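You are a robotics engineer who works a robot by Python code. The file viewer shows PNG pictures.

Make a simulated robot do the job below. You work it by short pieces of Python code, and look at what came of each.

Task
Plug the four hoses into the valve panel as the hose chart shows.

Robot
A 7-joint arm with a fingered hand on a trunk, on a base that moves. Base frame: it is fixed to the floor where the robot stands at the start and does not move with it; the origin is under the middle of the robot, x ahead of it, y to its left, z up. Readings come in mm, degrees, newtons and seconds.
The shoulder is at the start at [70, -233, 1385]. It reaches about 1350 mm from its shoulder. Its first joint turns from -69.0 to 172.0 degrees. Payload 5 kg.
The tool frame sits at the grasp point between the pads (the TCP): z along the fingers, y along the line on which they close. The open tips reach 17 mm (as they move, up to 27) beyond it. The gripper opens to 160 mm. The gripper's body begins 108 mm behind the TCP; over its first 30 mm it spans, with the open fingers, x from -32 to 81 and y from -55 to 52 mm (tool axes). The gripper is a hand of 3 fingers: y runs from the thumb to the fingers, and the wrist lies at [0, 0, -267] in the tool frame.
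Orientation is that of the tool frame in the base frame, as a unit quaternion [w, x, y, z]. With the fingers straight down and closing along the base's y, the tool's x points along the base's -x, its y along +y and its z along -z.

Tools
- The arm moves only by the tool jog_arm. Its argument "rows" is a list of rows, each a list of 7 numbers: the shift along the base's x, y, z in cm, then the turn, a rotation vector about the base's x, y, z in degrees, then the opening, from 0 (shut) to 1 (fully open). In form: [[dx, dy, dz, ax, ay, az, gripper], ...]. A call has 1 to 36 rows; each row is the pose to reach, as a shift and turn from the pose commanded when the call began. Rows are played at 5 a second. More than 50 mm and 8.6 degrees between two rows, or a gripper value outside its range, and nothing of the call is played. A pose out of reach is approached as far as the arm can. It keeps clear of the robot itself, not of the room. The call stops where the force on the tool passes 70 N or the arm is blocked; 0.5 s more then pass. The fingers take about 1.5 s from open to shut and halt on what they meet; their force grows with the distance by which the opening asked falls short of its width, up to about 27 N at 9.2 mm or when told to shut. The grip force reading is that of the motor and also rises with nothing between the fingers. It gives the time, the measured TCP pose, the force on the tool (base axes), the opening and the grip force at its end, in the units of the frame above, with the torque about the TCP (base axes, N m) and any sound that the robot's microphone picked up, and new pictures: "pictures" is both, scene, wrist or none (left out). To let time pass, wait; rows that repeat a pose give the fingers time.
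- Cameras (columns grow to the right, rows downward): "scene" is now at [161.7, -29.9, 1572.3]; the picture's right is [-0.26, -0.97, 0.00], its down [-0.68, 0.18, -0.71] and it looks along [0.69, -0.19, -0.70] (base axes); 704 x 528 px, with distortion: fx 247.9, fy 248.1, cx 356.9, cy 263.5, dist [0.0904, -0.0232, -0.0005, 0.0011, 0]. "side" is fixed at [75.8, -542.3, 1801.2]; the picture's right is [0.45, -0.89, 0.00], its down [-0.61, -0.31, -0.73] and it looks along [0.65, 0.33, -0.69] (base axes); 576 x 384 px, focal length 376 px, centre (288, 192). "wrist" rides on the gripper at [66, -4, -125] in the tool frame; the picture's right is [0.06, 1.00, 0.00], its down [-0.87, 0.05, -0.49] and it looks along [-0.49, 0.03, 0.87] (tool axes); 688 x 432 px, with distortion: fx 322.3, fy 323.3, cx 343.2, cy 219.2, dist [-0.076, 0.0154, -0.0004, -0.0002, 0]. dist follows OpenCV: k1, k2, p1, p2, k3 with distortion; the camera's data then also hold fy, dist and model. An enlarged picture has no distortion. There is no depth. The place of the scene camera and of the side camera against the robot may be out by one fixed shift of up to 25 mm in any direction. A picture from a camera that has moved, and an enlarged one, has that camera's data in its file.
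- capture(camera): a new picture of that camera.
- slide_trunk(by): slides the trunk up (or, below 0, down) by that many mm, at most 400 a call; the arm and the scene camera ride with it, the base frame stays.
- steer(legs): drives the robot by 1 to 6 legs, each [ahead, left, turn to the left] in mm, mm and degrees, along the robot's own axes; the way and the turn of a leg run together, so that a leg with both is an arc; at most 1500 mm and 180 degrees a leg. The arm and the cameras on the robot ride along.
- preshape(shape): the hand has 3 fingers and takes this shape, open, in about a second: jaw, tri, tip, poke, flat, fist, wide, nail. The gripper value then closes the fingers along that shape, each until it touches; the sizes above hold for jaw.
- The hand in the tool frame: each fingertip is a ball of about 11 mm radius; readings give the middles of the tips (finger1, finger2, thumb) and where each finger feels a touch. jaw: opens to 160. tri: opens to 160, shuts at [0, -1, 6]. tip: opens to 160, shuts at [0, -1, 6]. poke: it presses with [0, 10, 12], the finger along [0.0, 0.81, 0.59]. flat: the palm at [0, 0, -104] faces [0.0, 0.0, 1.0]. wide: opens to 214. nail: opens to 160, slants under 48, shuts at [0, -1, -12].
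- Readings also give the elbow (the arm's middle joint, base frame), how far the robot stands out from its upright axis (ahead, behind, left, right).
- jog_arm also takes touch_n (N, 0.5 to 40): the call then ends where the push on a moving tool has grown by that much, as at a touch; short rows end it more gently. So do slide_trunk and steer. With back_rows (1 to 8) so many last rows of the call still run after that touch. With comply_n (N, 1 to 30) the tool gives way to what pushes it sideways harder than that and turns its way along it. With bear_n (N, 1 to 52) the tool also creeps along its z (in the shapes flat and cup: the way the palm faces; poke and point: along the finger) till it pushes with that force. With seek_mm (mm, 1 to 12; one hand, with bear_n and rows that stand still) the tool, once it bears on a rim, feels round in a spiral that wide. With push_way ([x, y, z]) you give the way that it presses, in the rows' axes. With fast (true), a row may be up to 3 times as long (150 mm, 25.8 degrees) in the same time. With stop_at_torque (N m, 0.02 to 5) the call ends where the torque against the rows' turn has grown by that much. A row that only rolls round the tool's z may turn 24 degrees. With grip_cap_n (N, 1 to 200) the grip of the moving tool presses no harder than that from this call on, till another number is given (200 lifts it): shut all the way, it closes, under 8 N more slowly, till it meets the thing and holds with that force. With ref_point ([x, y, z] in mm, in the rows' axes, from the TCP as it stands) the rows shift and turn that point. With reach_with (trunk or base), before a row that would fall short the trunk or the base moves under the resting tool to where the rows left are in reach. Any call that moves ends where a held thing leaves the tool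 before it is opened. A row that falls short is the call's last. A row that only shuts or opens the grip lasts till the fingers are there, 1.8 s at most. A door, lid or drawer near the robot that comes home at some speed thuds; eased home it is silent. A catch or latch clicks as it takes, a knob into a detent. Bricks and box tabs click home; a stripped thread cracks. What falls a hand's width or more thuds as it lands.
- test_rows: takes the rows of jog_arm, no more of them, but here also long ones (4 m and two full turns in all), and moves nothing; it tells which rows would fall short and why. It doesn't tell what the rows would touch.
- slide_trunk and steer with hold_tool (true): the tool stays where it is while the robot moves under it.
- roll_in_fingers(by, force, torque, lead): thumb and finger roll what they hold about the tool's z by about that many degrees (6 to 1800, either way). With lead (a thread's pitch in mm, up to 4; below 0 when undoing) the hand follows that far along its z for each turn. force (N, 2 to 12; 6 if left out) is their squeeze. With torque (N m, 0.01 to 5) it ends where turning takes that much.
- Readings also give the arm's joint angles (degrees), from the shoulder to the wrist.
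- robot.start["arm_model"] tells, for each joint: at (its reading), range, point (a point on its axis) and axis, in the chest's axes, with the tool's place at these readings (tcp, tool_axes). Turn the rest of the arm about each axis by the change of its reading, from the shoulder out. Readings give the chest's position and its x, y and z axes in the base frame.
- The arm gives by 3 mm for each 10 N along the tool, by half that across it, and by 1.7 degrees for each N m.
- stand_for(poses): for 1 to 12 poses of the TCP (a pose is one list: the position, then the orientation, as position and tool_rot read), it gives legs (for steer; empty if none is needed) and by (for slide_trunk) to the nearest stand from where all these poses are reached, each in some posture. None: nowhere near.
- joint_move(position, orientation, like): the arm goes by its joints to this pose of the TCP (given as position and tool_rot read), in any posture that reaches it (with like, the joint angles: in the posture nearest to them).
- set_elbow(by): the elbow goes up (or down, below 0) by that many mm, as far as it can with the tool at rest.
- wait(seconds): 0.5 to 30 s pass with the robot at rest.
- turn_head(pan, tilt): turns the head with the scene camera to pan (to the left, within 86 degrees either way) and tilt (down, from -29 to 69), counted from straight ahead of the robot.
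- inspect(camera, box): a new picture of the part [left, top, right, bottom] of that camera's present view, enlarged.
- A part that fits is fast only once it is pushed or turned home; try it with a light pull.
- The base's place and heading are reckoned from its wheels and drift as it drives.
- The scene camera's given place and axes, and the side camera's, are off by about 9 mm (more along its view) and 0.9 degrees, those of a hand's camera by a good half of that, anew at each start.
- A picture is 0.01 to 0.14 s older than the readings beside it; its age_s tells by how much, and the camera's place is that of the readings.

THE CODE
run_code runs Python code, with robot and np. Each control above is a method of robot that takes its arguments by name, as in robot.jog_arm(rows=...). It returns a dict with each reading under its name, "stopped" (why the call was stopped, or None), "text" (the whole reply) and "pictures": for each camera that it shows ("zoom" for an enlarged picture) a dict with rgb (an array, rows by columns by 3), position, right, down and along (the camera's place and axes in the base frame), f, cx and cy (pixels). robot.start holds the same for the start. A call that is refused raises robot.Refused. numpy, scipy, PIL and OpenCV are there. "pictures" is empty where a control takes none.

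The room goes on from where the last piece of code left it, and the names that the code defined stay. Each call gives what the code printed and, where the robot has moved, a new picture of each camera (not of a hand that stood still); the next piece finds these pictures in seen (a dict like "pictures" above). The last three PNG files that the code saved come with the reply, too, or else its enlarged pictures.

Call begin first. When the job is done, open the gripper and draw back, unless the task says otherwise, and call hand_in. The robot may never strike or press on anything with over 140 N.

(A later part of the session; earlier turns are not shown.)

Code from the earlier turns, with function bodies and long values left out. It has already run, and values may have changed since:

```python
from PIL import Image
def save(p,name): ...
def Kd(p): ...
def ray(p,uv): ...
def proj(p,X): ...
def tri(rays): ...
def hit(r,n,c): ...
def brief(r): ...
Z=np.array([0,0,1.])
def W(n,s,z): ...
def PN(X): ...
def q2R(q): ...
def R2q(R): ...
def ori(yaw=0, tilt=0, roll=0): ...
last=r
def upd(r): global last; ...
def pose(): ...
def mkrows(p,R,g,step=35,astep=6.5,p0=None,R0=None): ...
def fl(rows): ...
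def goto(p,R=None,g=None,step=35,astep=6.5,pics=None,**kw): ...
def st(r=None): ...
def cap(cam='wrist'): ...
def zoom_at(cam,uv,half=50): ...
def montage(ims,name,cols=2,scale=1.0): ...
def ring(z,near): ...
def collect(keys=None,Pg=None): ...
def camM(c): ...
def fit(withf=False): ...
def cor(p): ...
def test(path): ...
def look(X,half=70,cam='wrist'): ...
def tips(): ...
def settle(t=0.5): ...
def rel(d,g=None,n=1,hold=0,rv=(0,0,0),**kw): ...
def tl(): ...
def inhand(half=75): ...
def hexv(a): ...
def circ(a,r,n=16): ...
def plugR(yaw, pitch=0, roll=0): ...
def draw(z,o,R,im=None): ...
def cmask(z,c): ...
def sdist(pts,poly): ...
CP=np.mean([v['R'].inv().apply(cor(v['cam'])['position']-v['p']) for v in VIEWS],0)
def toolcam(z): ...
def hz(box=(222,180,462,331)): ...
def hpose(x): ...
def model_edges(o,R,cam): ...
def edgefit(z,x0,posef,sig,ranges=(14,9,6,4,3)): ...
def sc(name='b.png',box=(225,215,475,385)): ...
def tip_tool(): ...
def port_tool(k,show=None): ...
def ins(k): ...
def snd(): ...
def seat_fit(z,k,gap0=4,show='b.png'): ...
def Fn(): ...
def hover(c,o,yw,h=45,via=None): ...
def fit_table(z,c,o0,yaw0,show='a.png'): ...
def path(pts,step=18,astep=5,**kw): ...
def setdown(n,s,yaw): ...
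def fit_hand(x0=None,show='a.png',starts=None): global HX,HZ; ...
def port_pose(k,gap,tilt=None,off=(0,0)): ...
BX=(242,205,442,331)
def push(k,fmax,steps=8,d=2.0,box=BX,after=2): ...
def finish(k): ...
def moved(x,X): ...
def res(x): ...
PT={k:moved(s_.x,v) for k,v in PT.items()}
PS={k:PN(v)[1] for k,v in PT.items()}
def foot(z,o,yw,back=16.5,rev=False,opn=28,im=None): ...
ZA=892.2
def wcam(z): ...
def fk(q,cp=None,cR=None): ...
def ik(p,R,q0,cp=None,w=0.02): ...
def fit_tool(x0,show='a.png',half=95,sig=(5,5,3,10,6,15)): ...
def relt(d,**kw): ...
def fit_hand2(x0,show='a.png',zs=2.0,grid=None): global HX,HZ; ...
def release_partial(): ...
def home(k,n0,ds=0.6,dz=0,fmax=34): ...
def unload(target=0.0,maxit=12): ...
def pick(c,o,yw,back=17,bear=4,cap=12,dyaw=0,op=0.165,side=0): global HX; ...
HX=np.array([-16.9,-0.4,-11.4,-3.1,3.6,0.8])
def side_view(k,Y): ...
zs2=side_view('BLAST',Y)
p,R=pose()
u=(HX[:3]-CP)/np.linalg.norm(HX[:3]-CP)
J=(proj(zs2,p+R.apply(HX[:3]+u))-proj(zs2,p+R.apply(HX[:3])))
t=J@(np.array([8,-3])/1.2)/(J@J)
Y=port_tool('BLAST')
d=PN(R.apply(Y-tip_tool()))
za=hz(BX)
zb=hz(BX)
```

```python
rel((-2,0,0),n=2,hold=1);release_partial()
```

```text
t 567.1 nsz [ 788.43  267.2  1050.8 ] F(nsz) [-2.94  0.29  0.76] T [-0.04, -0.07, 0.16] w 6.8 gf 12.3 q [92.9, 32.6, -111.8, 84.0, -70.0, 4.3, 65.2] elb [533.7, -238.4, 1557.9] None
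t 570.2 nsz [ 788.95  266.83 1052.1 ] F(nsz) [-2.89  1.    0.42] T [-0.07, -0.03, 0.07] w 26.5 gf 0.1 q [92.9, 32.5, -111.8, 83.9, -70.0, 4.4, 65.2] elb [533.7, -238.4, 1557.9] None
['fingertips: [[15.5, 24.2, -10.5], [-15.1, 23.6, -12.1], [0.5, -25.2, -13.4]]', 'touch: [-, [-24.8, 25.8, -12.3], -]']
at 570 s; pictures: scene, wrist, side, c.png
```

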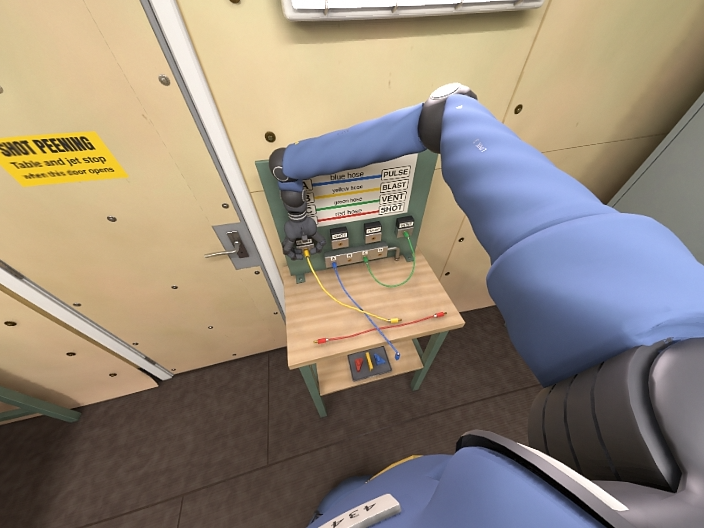

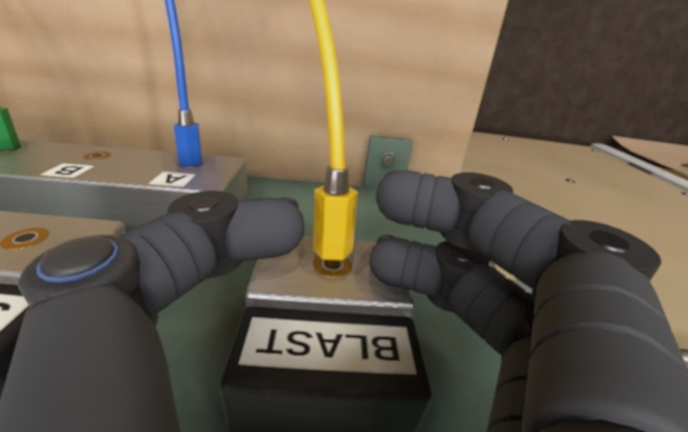

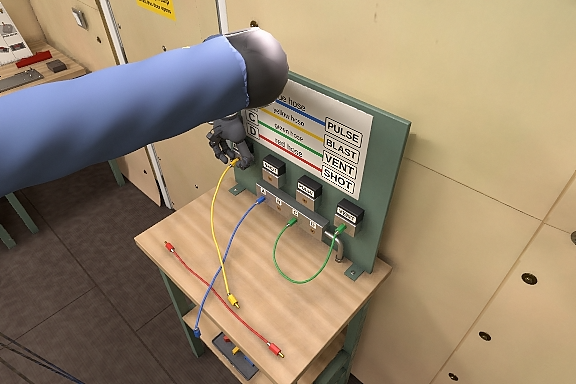

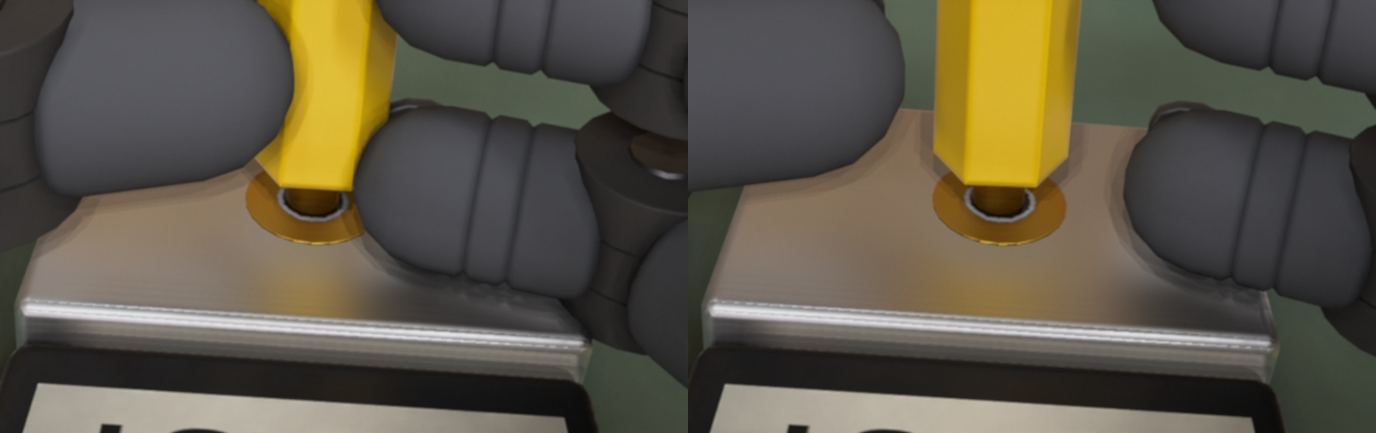

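```python
def home(k,n0,ds=0.6,dz=0,fmax=34,g=0.03):
    rel((-5,0,0),n=2)
    goto(W(n0,PS[k]+ds,PT[k][2]-15.7+dz),ori(0,4),step=5,astep=2);settle();st();z0=hz()
    rel((0,0,0),g=g,hold=3,grip_cap_n=10);settle();st();tl();z1=hz()
    montage([z0['rgb'],z1['rgb']],'b.png')
    return push(k,fmax,steps=13,d=2.2)
home('BLAST',772,dz=-1)
```

```text
t 572.6 nsz [ 771.66  268.25 1045.2 ] F(nsz) [ 0.07 -0.13 -0.07] T [0.04, 0.0, 0.01] w 26.0 gf 0.1 q [92.4, 34.0, -111.4, 89.5, -68.6, -2.2, 71.9] elb [528.3, -250.3, 1555.9] None
t 575.3 nsz [ 770.89  268.75 1044.8 ] F(nsz) [-0.8  -1.95  2.05] T [0.02, -0.04, -0.01] w 11.7 gf 5.3 q [92.4, 34.0, -111.4, 89.5, -68.7, -2.2, 71.9] elb [528.3, -250.3, 1555.9] None
['fingertips: [[14.7, 14.4, -14.0], [-14.9, 15.7, -12.6], [-0.1, -16.8, -13.7]]', 'touch: [-, [-15.8, 8.1, -8.1], [-4.1, -9.4, -9.0]]']
n 774.4 s 269.3 z 1044.5 F [-3.97 -1.98  1.78] T [-0.01, -0.04, -0.01] w 11.7 ['touch: [-, [-15.1, 7.9, -8.6], [-2.8, -8.5, -8.8]]']
n 776.1 s 268.1 z 1046.0 F [-4.01 -1.41  2.68] T [-0.02, -0.02, 0.0] w 11.7 ['touch: [-, [-14.4, 7.4, -7.9], [-0.8, -7.5, -9.0]]']
n 778.9 s 268.2 z 1046.7 F [-2.67 -1.4   1.76] T [0.0, -0.01, 0.01] w 12.0 ['touch: [-, [-14.8, 7.6, -8.0], [-1.2, -8.2, -9.5]]']
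n 780.6 s 267.0 z 1046.7 F [-3.19 -0.26  2.15] T [-0.02, -0.07, 0.02] w 10.9 ['touch: [[13.2, 4.9, -8.3], [-14.8, 7.4, -7.5], [-0.7, -7.5, -9.4]]']
n 784.0 s 267.9 z 1047.7 F [-3.83  0.37  2.85] T [-0.01, -0.03, 0.01] w 9.9 ['touch: [[14.3, 5.8, -7.4], [-15.0, 7.4, -6.7], [-0.7, -6.1, -9.2]]']
n 784.0 s 268.2 z 1049.0 F [-3.85 -0.38  2.92] T [-0.02, -0.04, 0.02] w 9.8 ['touch: [[14.0, 5.2, -6.2], [-15.1, 7.4, -6.9], [-0.5, -7.2, -8.4]]']
n 786.0 s 267.2 z 1048.7 F [-5.27  0.07  2.3 ] T [0.01, -0.06, 0.03] w 10.0 ['touch: [[11.5, 6.5, -7.0], [-15.8, 7.1, -7.6], [-1.8, -7.4, -9.1]]']
n 786.3 s 267.4 z 1049.1 F [-11.41  -0.85   0.62] T [-0.03, -0.07, 0.04] w 10.0 ['touch: [[9.9, 7.0, -4.3], [-15.3, 7.8, -8.0], [-1.0, -7.6, -7.6]]']
n 786.5 s 267.4 z 1049.1 F [-17.16  -0.35   0.75] T [-0.01, -0.03, 0.09] w 9.9 ['touch: [[10.8, 6.8, -2.4], [-15.6, 6.7, -7.8], [-1.6, -6.8, -7.9]]']
n 786.7 s 268.4 z 1049.6 F [-23.75  -0.99   1.63] T [-0.03, -0.08, 0.15] w 10.0 ['touch: [[9.5, 6.8, -3.1], [-17.6, 10.3, -9.6], [-2.2, -6.5, -7.8]]']
n 787.1 s 268.4 z 1049.6 F [-30.34  -1.81   2.56] T [-0.05, -0.17, 0.21] w 10.1 ['touch: [[9.1, 7.4, -2.4], [-18.8, 12.9, -11.1], [-1.8, -7.2, -8.1]]']
n 788.3 s 266.8 z 1048.3 F [-33.5   -1.43   3.37] T [-0.04, -0.16, 0.29] w 10.3 ['touch: [[8.5, 7.3, -2.5], [-19.8, 15.2, -12.1], [-1.6, -6.3, -8.2]]']
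n 788.8 s 266.6 z 1048.4 F [-39.59  -0.34   1.69] T [-0.06, -0.12, 0.32] w 10.4 ['touch: [[9.0, 6.9, -2.5], [-20.9, 16.7, -12.4], [-1.7, -6.6, -7.6]]']
at 587 s; pictures: scene, wrist, side, b.png, a.png
```

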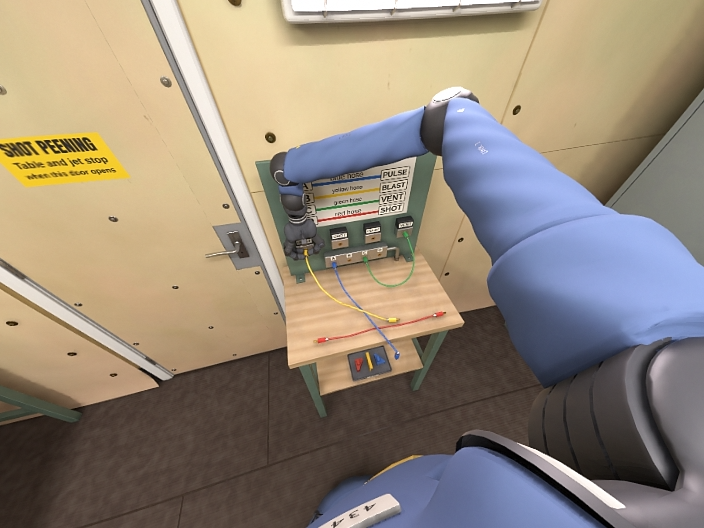

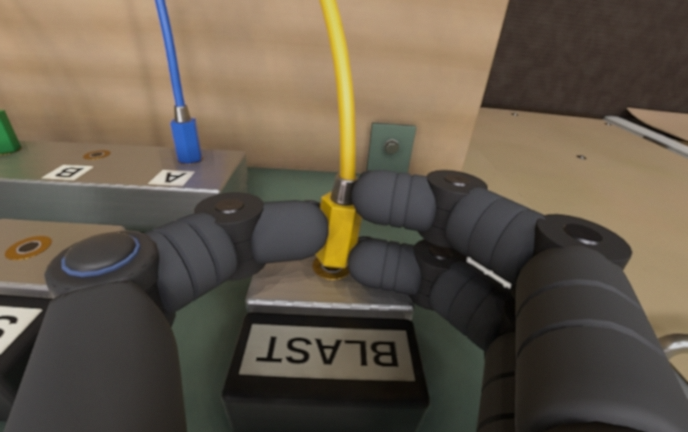

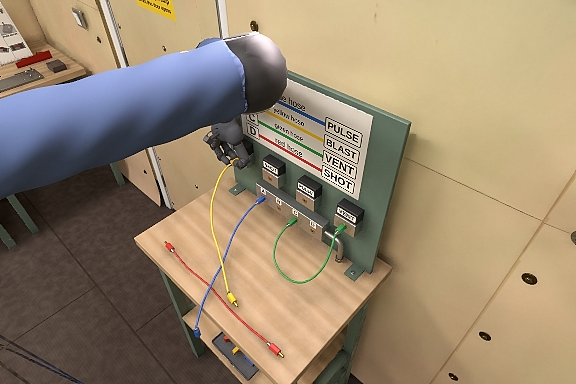

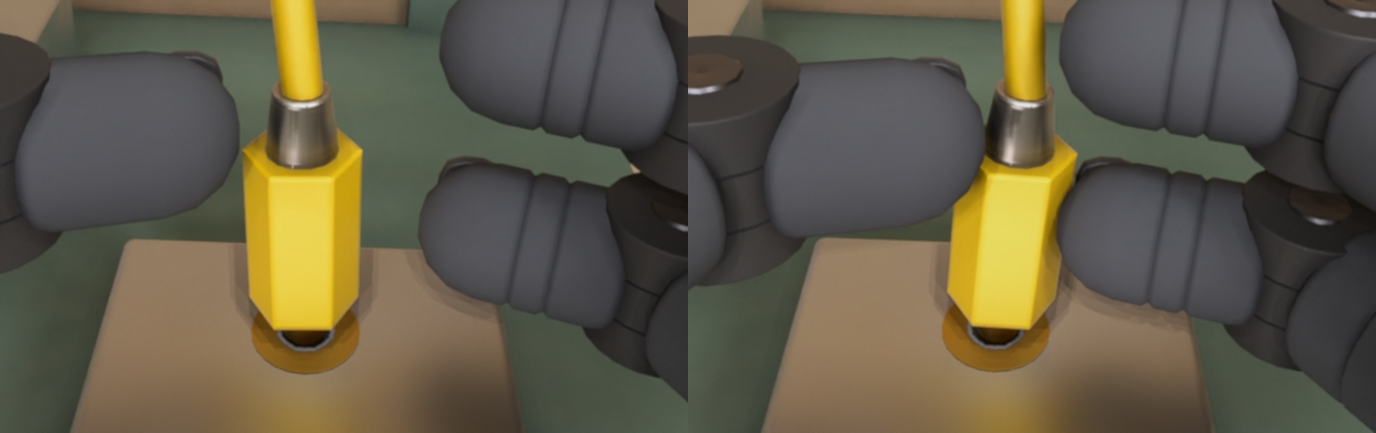

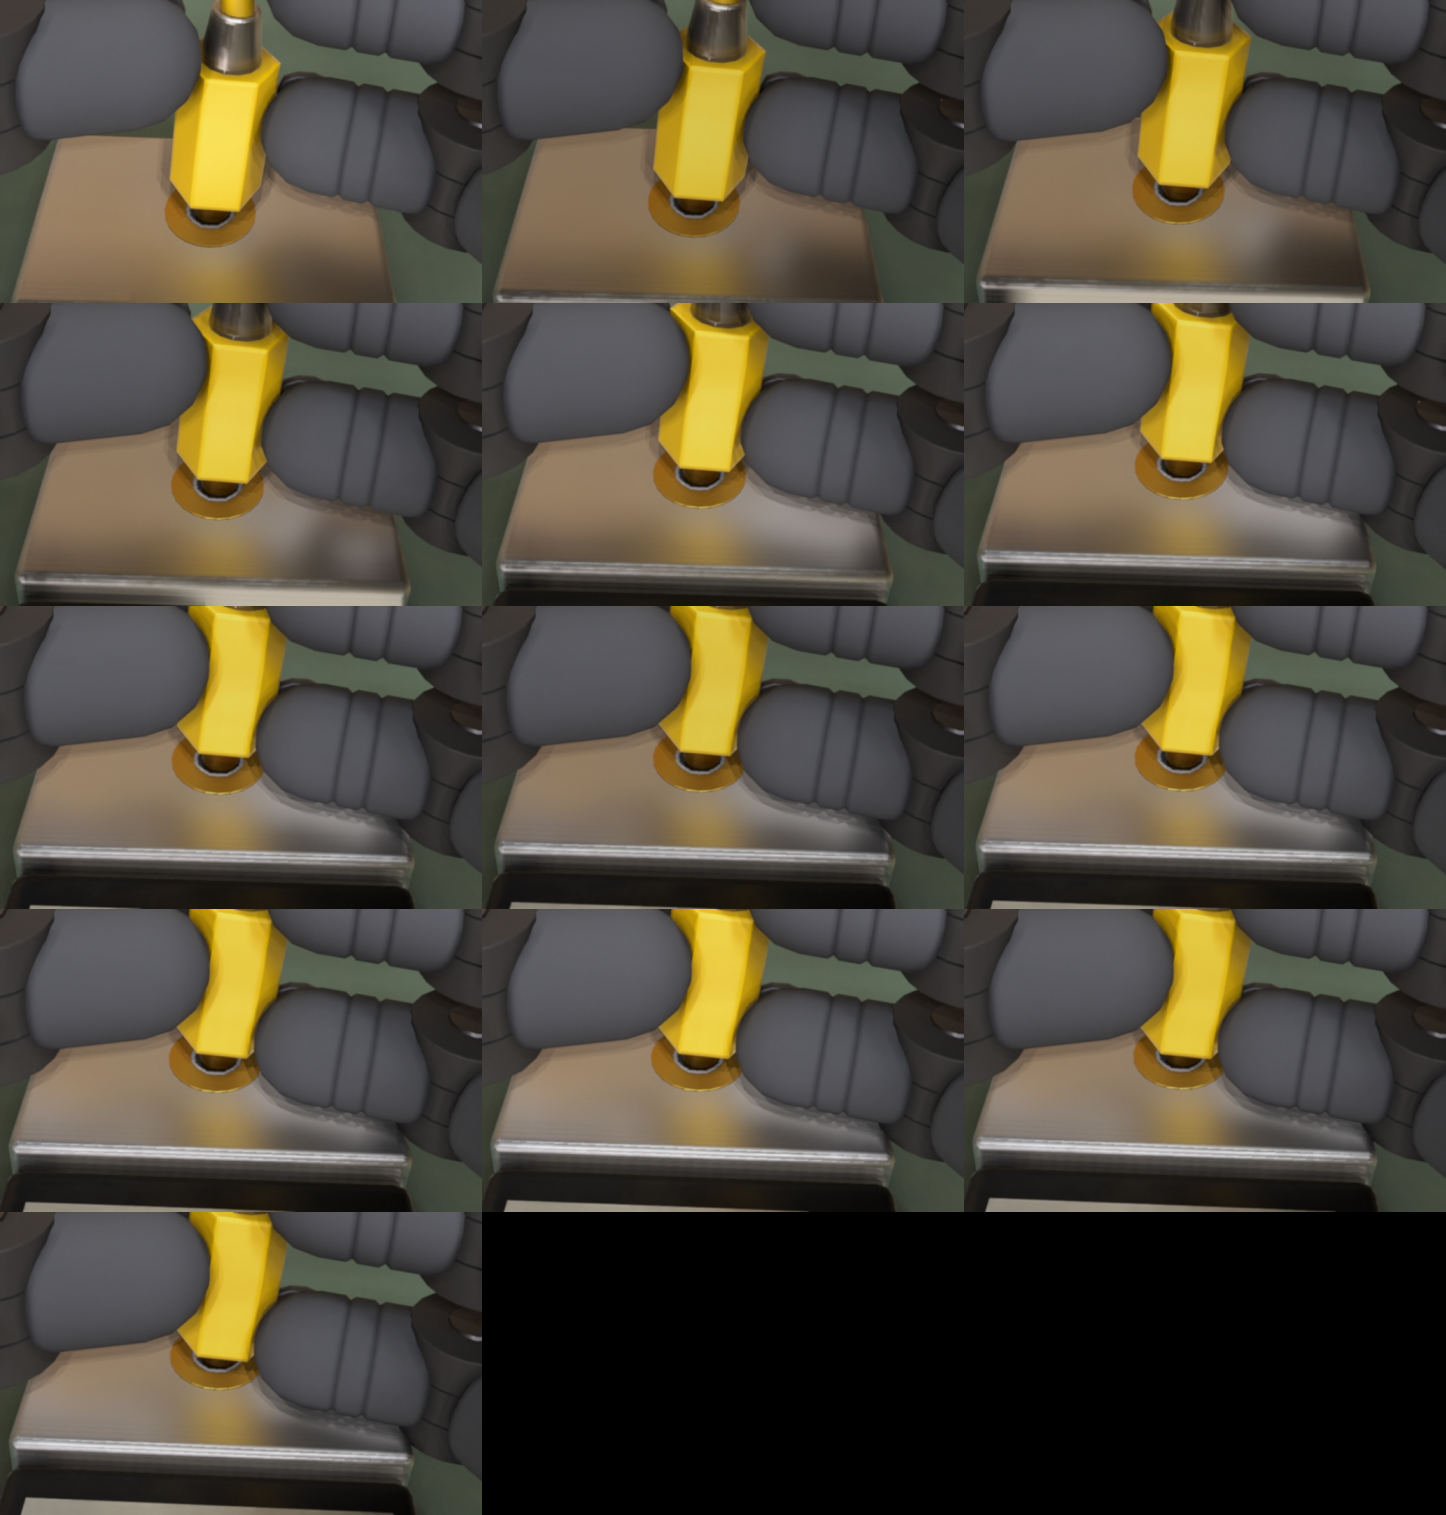

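```python
import inspect
settle(0.5);st();tl()
z0=hz(BX)['rgb']
unload(0);tl()
z1=hz(BX)['rgb']
rel((0,0,0),g=0.165,hold=3);snd();settle(1);st();tl()
z2=hz(BX)['rgb']
montage([z0,z1,z2,hz()['rgb']],'a.png',cols=2)
```

```text
t 587.8 nsz [ 788.94  266.52 1048.5 ] F(nsz) [-39.8   -0.18   1.75] T [-0.07, -0.16, 0.42] w 10.4 gf 5.8 q [92.2, 33.1, -111.3, 85.7, -68.9, -0.3, 68.2] elb [530.8, -244.1, 1555.3] None
['fingertips: [[14.8, 14.0, -12.8], [-15.6, 15.3, -12.7], [0.7, -16.1, -14.2]]', 'touch: [[8.9, 6.8, -3.2], [-21.2, 16.1, -12.3], [-2.6, -6.8, -7.4]]']
t 593.4 nsz [ 787.19  267.15 1050.8 ] F(nsz) [0.06 0.36 0.88] T [-0.03, 0.03, 0.05] w 7.6 gf 9.8 q [92.4, 33.8, -110.8, 87.3, -69.3, -1.1, 69.9] elb [527.9, -248.7, 1553.6] None
['fingertips: [[15.1, 12.3, -11.7], [-15.1, 15.5, -12.2], [-0.3, -15.0, -12.6]]', 'touch: [[13.3, 6.3, -7.3], [-17.0, 12.3, -8.2], [-2.9, -6.9, -5.9]]']
t 596.5 nsz [ 786.97  267.19 1050.4 ] F(nsz) [-1.72  0.97 -0.1 ] T [-0.02, 0.02, 0.05] w 26.9 gf 0.1 q [92.4, 33.8, -110.8, 87.3, -69.3, -1.2, 70.0] elb [527.9, -248.7, 1553.6] None
['fingertips: [[15.2, 23.0, -12.5], [-15.7, 23.6, -11.6], [0.0, -24.8, -12.4]]', 'touch: [-, [-25.2, 28.0, -12.0], -]']
at 597 s; pictures: scene, wrist, side, a.png
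```

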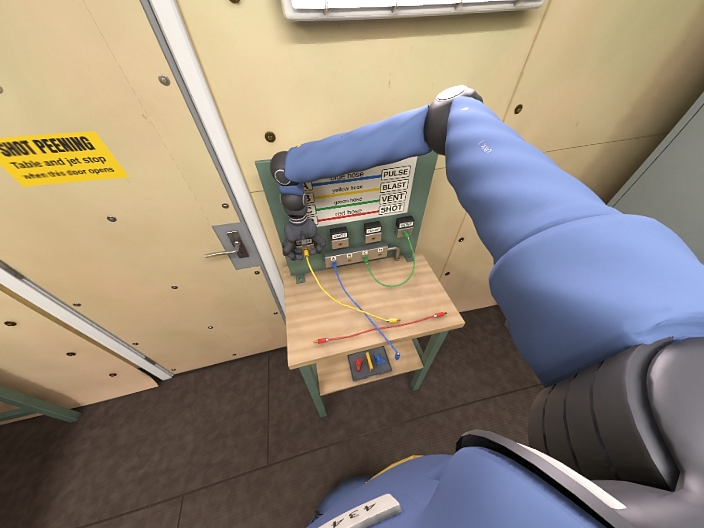

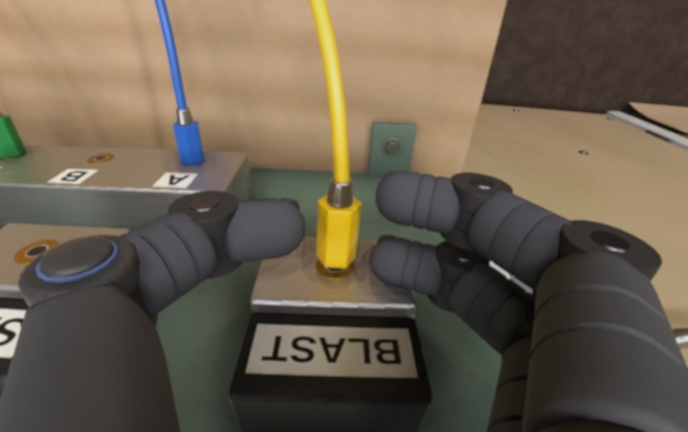

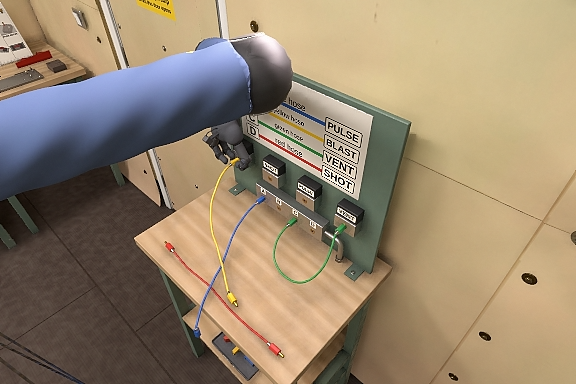

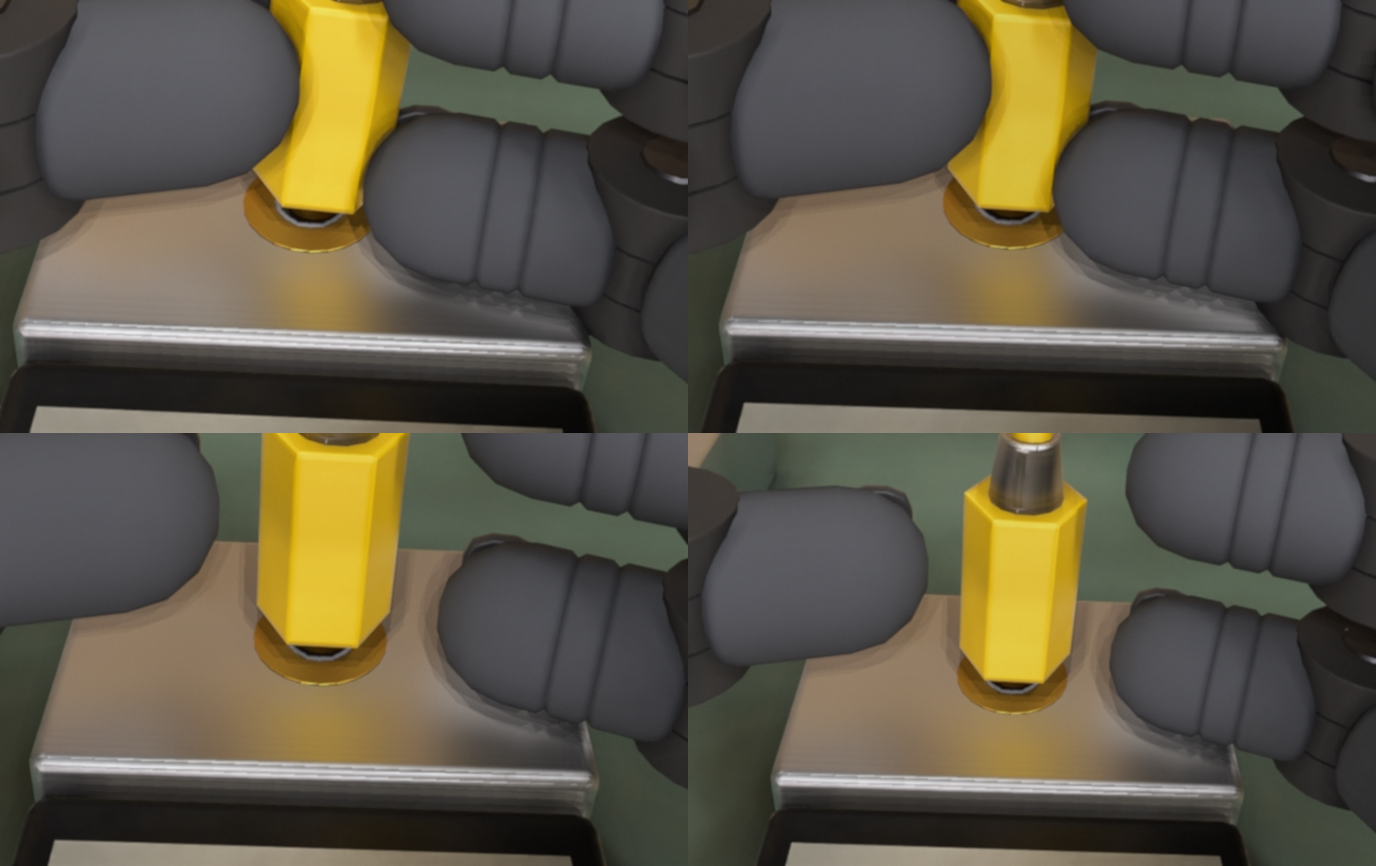

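```python
k='BLAST'
rel((-5,0,0),n=2)
goto(W(773,PS[k]+0.3,PT[k][2]-15.7-2),ori(0,4),step=5,astep=2);settle();st();z0=hz()
rel((0,0,0),g=0,hold=3,grip_cap_n=12);settle();st();tl();z1=hz()
montage([z0['rgb'],z1['rgb']],'b.png')
```

```text
t 598.8 nsz [ 773.01  266.14 1044.6 ] F(nsz) [ 0.01 -0.23  0.09] T [0.05, 0.0, 0.01] w 27.0 gf 0.1 q [91.9, 34.3, -110.6, 89.2, -69.2, -2.3, 71.3] elb [522.5, -255.6, 1552.2] None
t 601.2 nsz [ 772.94  266.02 1044.8 ] F(nsz) [ 0.14 -0.82  0.3 ] T [-0.01, -0.03, -0.03] w 7.5 gf 8.2 q [91.9, 34.3, -110.6, 89.2, -69.2, -2.3, 71.4] elb [524.1, -254.6, 1551.9] None
['fingertips: [[14.7, 9.0, -11.5], [-15.6, 17.3, -12.0], [0.2, -17.7, -13.4]]', 'touch: [-, [-14.2, 7.9, -11.3], [-4.6, -10.6, -10.2]]']
at 601 s; pictures: scene, wrist, side, b.png
```

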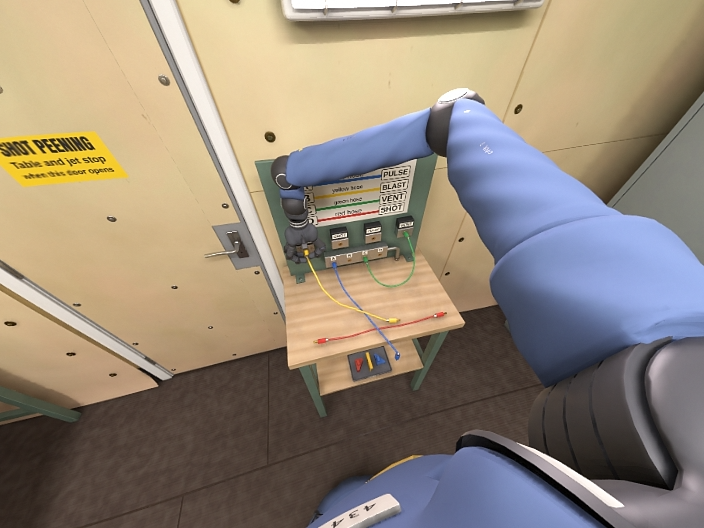

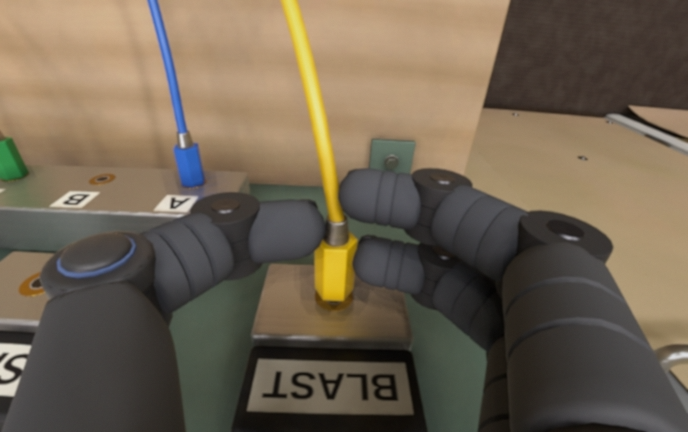

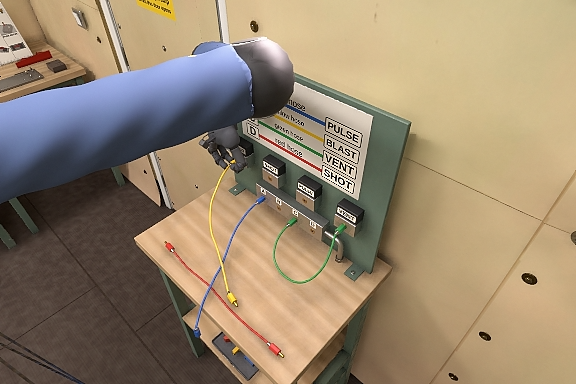

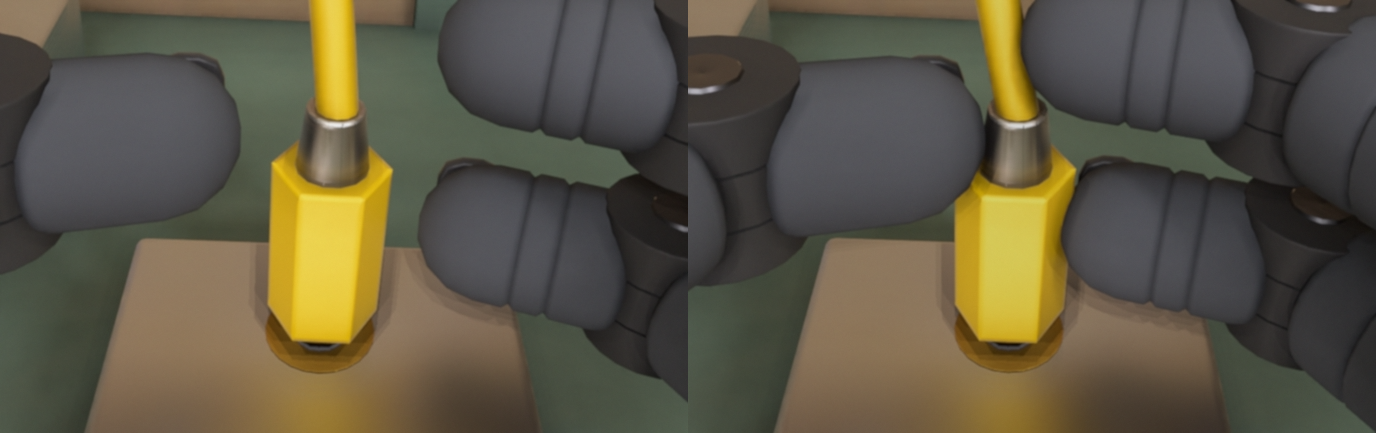

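```python
def push2(k,fmax=32,steps=10,d=2.2,nmax=785.0,box=BX):
    ims=[];snapped=False
    for i in range(steps):
        f=Fn();lat=np.clip(f[1:]*0.2,-0.6,0.6)
        r=rel((d,lat[0],lat[1]),n=2,hold=2);f=Fn()
        nn=PN(pose()[0])
        print('n %.1f s %.1f z %.1f'%tuple(nn),'F',f,'T',last['wrist_torque'],'w',last['grip_width'],[l for l in last['text'].split('\n') if l.startswith(('touch','heard'))])
        ims.append(hz(box)['rgb'])
        if 'snap' in last['text']: snapped=True
        if r['stopped'] or -f[0]>fmax or np.linalg.norm(f[1:])>8 or (snapped and -f[0]>15) or nn[0]>nmax: break
    montage(ims,'a.png',cols=3,scale=0.7);return snapped
print(push2('BLAST'))
```

```text
n 773.4 s 265.9 z 1044.6 F [-5.34 -0.96  0.12] T [-0.06, -0.08, -0.03] w 6.2 ['touch: [-, [-15.1, 7.9, -11.4], [-4.5, -10.2, -11.2]]']
n 774.7 s 267.2 z 1044.0 F [-10.82  -0.82   0.07] T [-0.03, -0.15, -0.05] w 6.1 ['touch: [-, [-15.3, 7.7, -11.2], [-5.3, -9.5, -10.4]]']
n 775.7 s 265.8 z 1043.8 F [-13.96  -0.75   0.2 ] T [-0.02, -0.2, -0.02] w 6.1 ['touch: [-, [-15.4, 7.9, -11.4], [-5.6, -8.2, -10.5]]']
n 778.6 s 266.7 z 1044.7 F [-10.92  -0.13   1.  ] T [-0.03, -0.11, -0.04] w 6.1 ['touch: [-, [-15.0, 8.4, -11.2], [-5.2, -8.4, -10.9]]', 'heard: snap']
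n 778.9 s 266.5 z 1044.9 F [-14.29   0.17   1.28] T [-0.04, -0.13, -0.04] w 6.1 ['touch: [-, [-15.0, 8.7, -10.5], [-5.1, -9.2, -10.9]]']
n 779.8 s 266.0 z 1044.8 F [-20.09   0.26   1.58] T [-0.08, -0.23, -0.02] w 6.2 ['touch: [-, [-14.5, 9.2, -11.8], [-4.8, -9.1, -10.6]]']
True
at 607 s; pictures: scene, wrist, side, a.png
```

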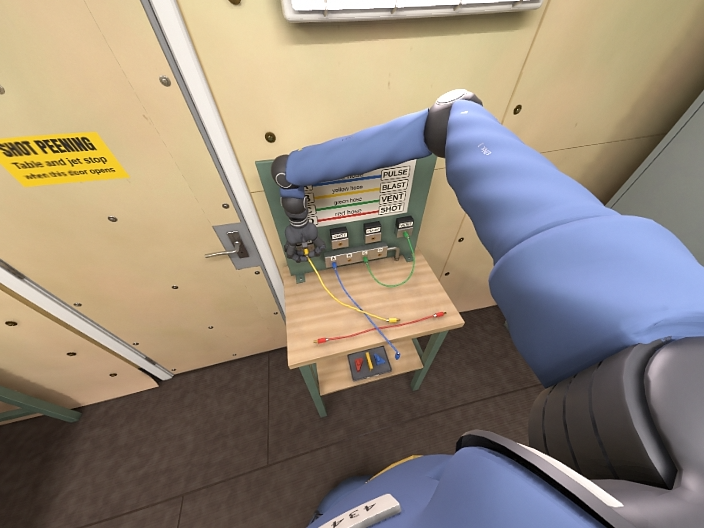

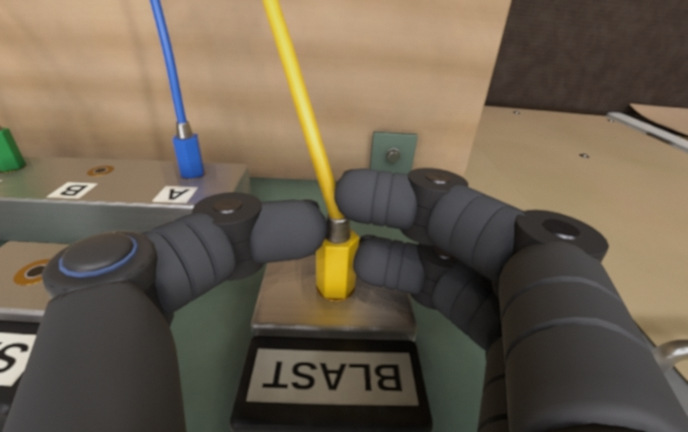

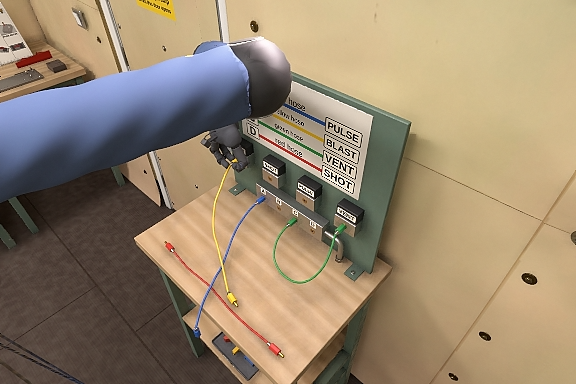

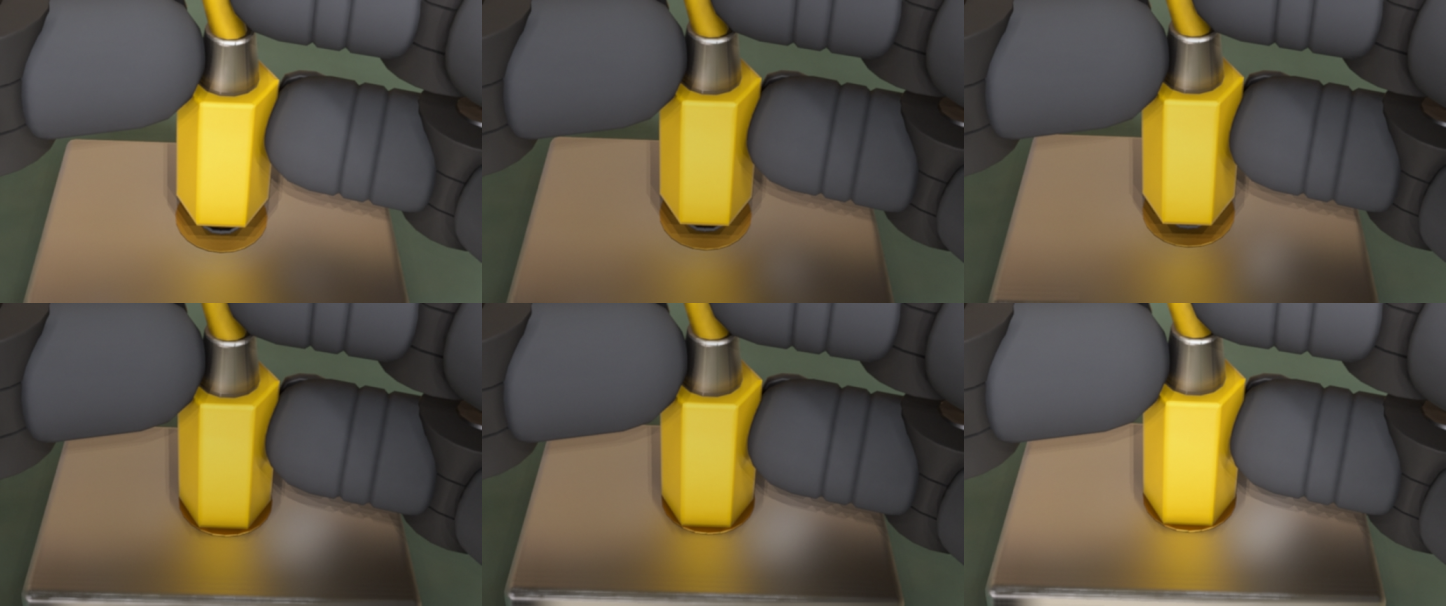

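```python
finish('BLAST');st()
```

```text
t 610.7 nsz [ 777.9   266.53 1045.3 ] F(nsz) [2.3  1.   0.54] T [0.0, 0.01, -0.01] w 5.7 gf 11.4 q [91.8, 34.3, -110.3, 88.6, -69.5, -2.1, 70.9] elb [527.9, -255.3, 1550.4] None
t 616.2 nsz [ 774.4  265.3 1070.7] F(nsz) [ 0.   -0.23  0.33] T [0.04, -0.01, -0.01] w 23.8 gf 0.0 q [93.1, 34.9, -109.2, 90.1, -71.3, -1.6, 71.6] elb [520.8, -257.2, 1561.7] None
t 617.5 nsz [ 746.    264.83 1129.1 ] F(nsz) [ 0.23  0.28 -0.5 ] T [0.02, 0.0, 0.02] w 23.9 gf 0.1 q [100.7, 35.7, -113.1, 97.1, -71.4, 2.3, 77.1] elb [512.1, -266.5, 1619.9] None
at 617 s; pictures: scene, wrist, side, a.png
```

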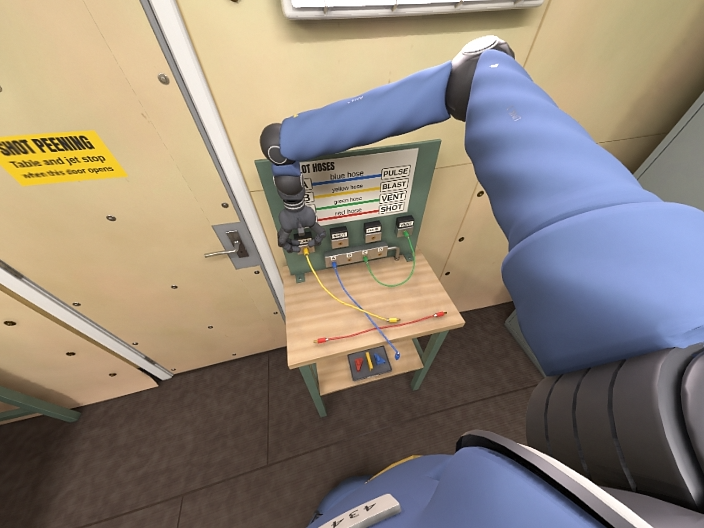

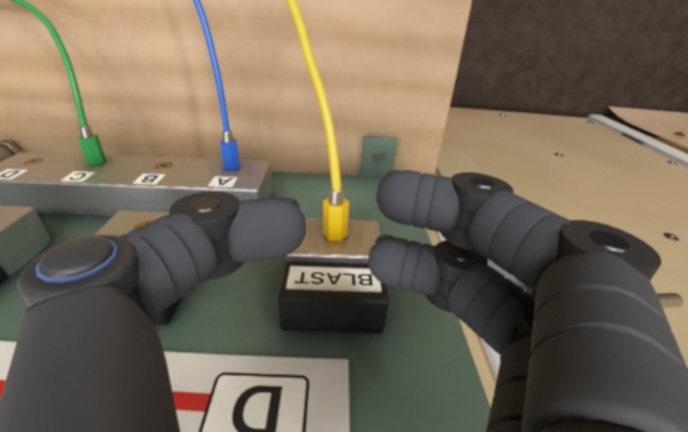

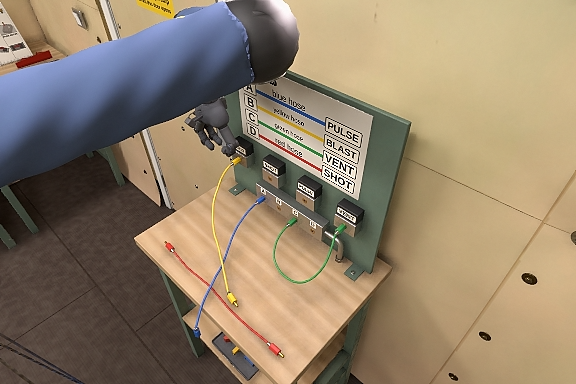

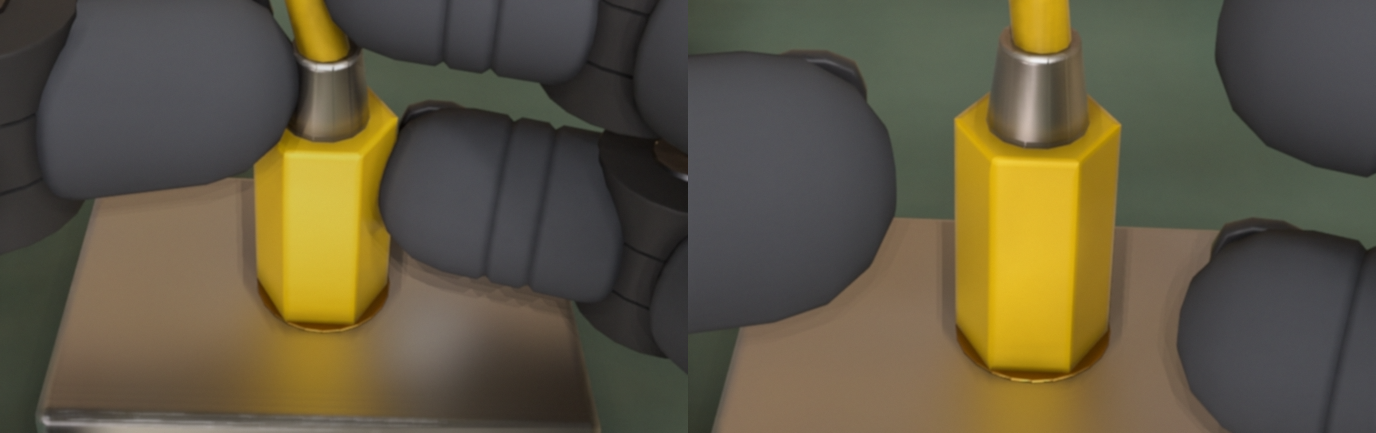

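```python
path([(W(620,150,1130),ori(-45,0)),(W(545,0,1020),ori(-100,0))],30,6) ;settle();st()
z=look(W(540,-10,ZA),130);save(z['rgb'],'a.png') if 0 else Image.fromarray(z['rgb']).save('a.png')
```

```text
t 622.0 nsz [ 542.21    0.55 1022.2 ] F(nsz) [ 0.11  0.2  -0.54] T [-0.04, 0.01, -0.02] w 23.9 gf 0.1 q [93.0, 66.7, -117.2, 122.4, -68.6, -11.8, 169.0] elb [293.8, -467.9, 1543.6] None
at 622 s; pictures: scene, wrist, side, a.png
```

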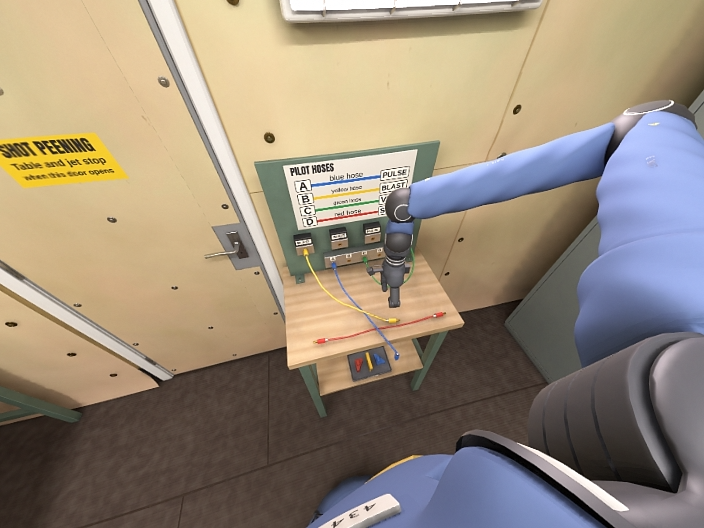

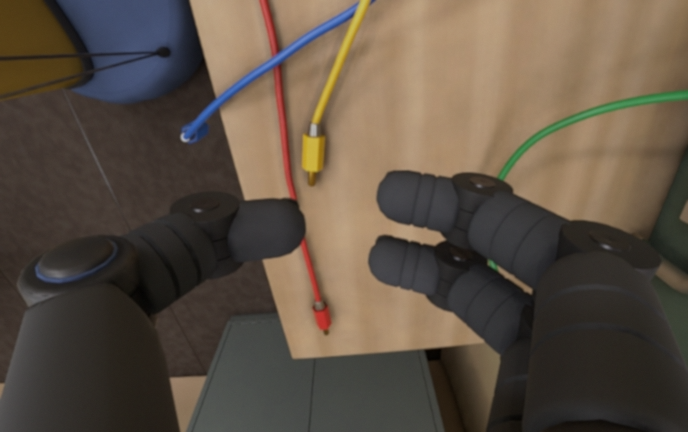

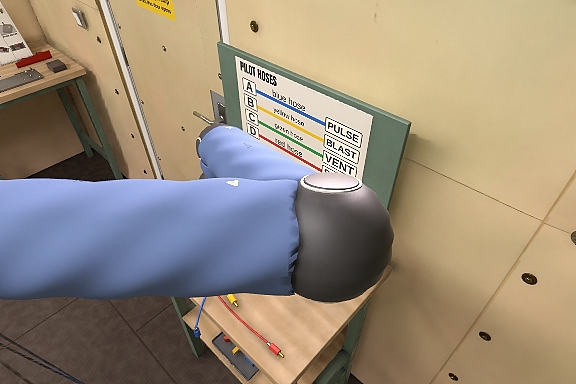

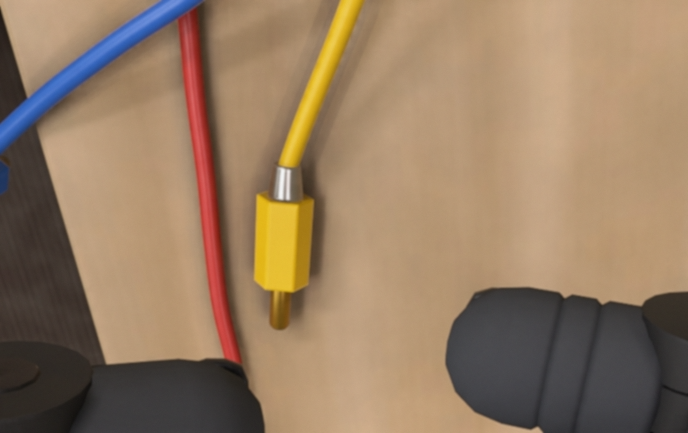

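```python
o,yw=fit_table(z,'y',hit(ray(z,(281,288)),Z,ZA),-100,'b.png')
o,yw=hover('y',o,yw)
z=look(o+plugR(yw).apply([-10,0,0]),140)
Image.fromarray(foot(z,o,yw,17)).save('b.png')
print(PN(o),yw)
```

```text
plug y front [516.57 -27.15 892.2 ] yaw -101.8 roll 0.6 res 0.47 n 116
t 624.3 nsz [520.63  -6.89 936.4 ] F(nsz) [0.25 0.52 0.24] T [0.04, 0.03, 0.0] w 26.6 gf 0.1 q [84.9, 65.5, -119.3, 119.6, -61.0, -18.1, 168.3] elb [301.5, -462.9, 1506.0] None
plug y front [515.91 -26.31 892.2 ] yaw -101.6 roll 0.0 res 0.44 n 113
[515.91 -26.31 892.2 ] -101.63133510329389
at 624 s; pictures: scene, wrist, side, a.png, b.png
```

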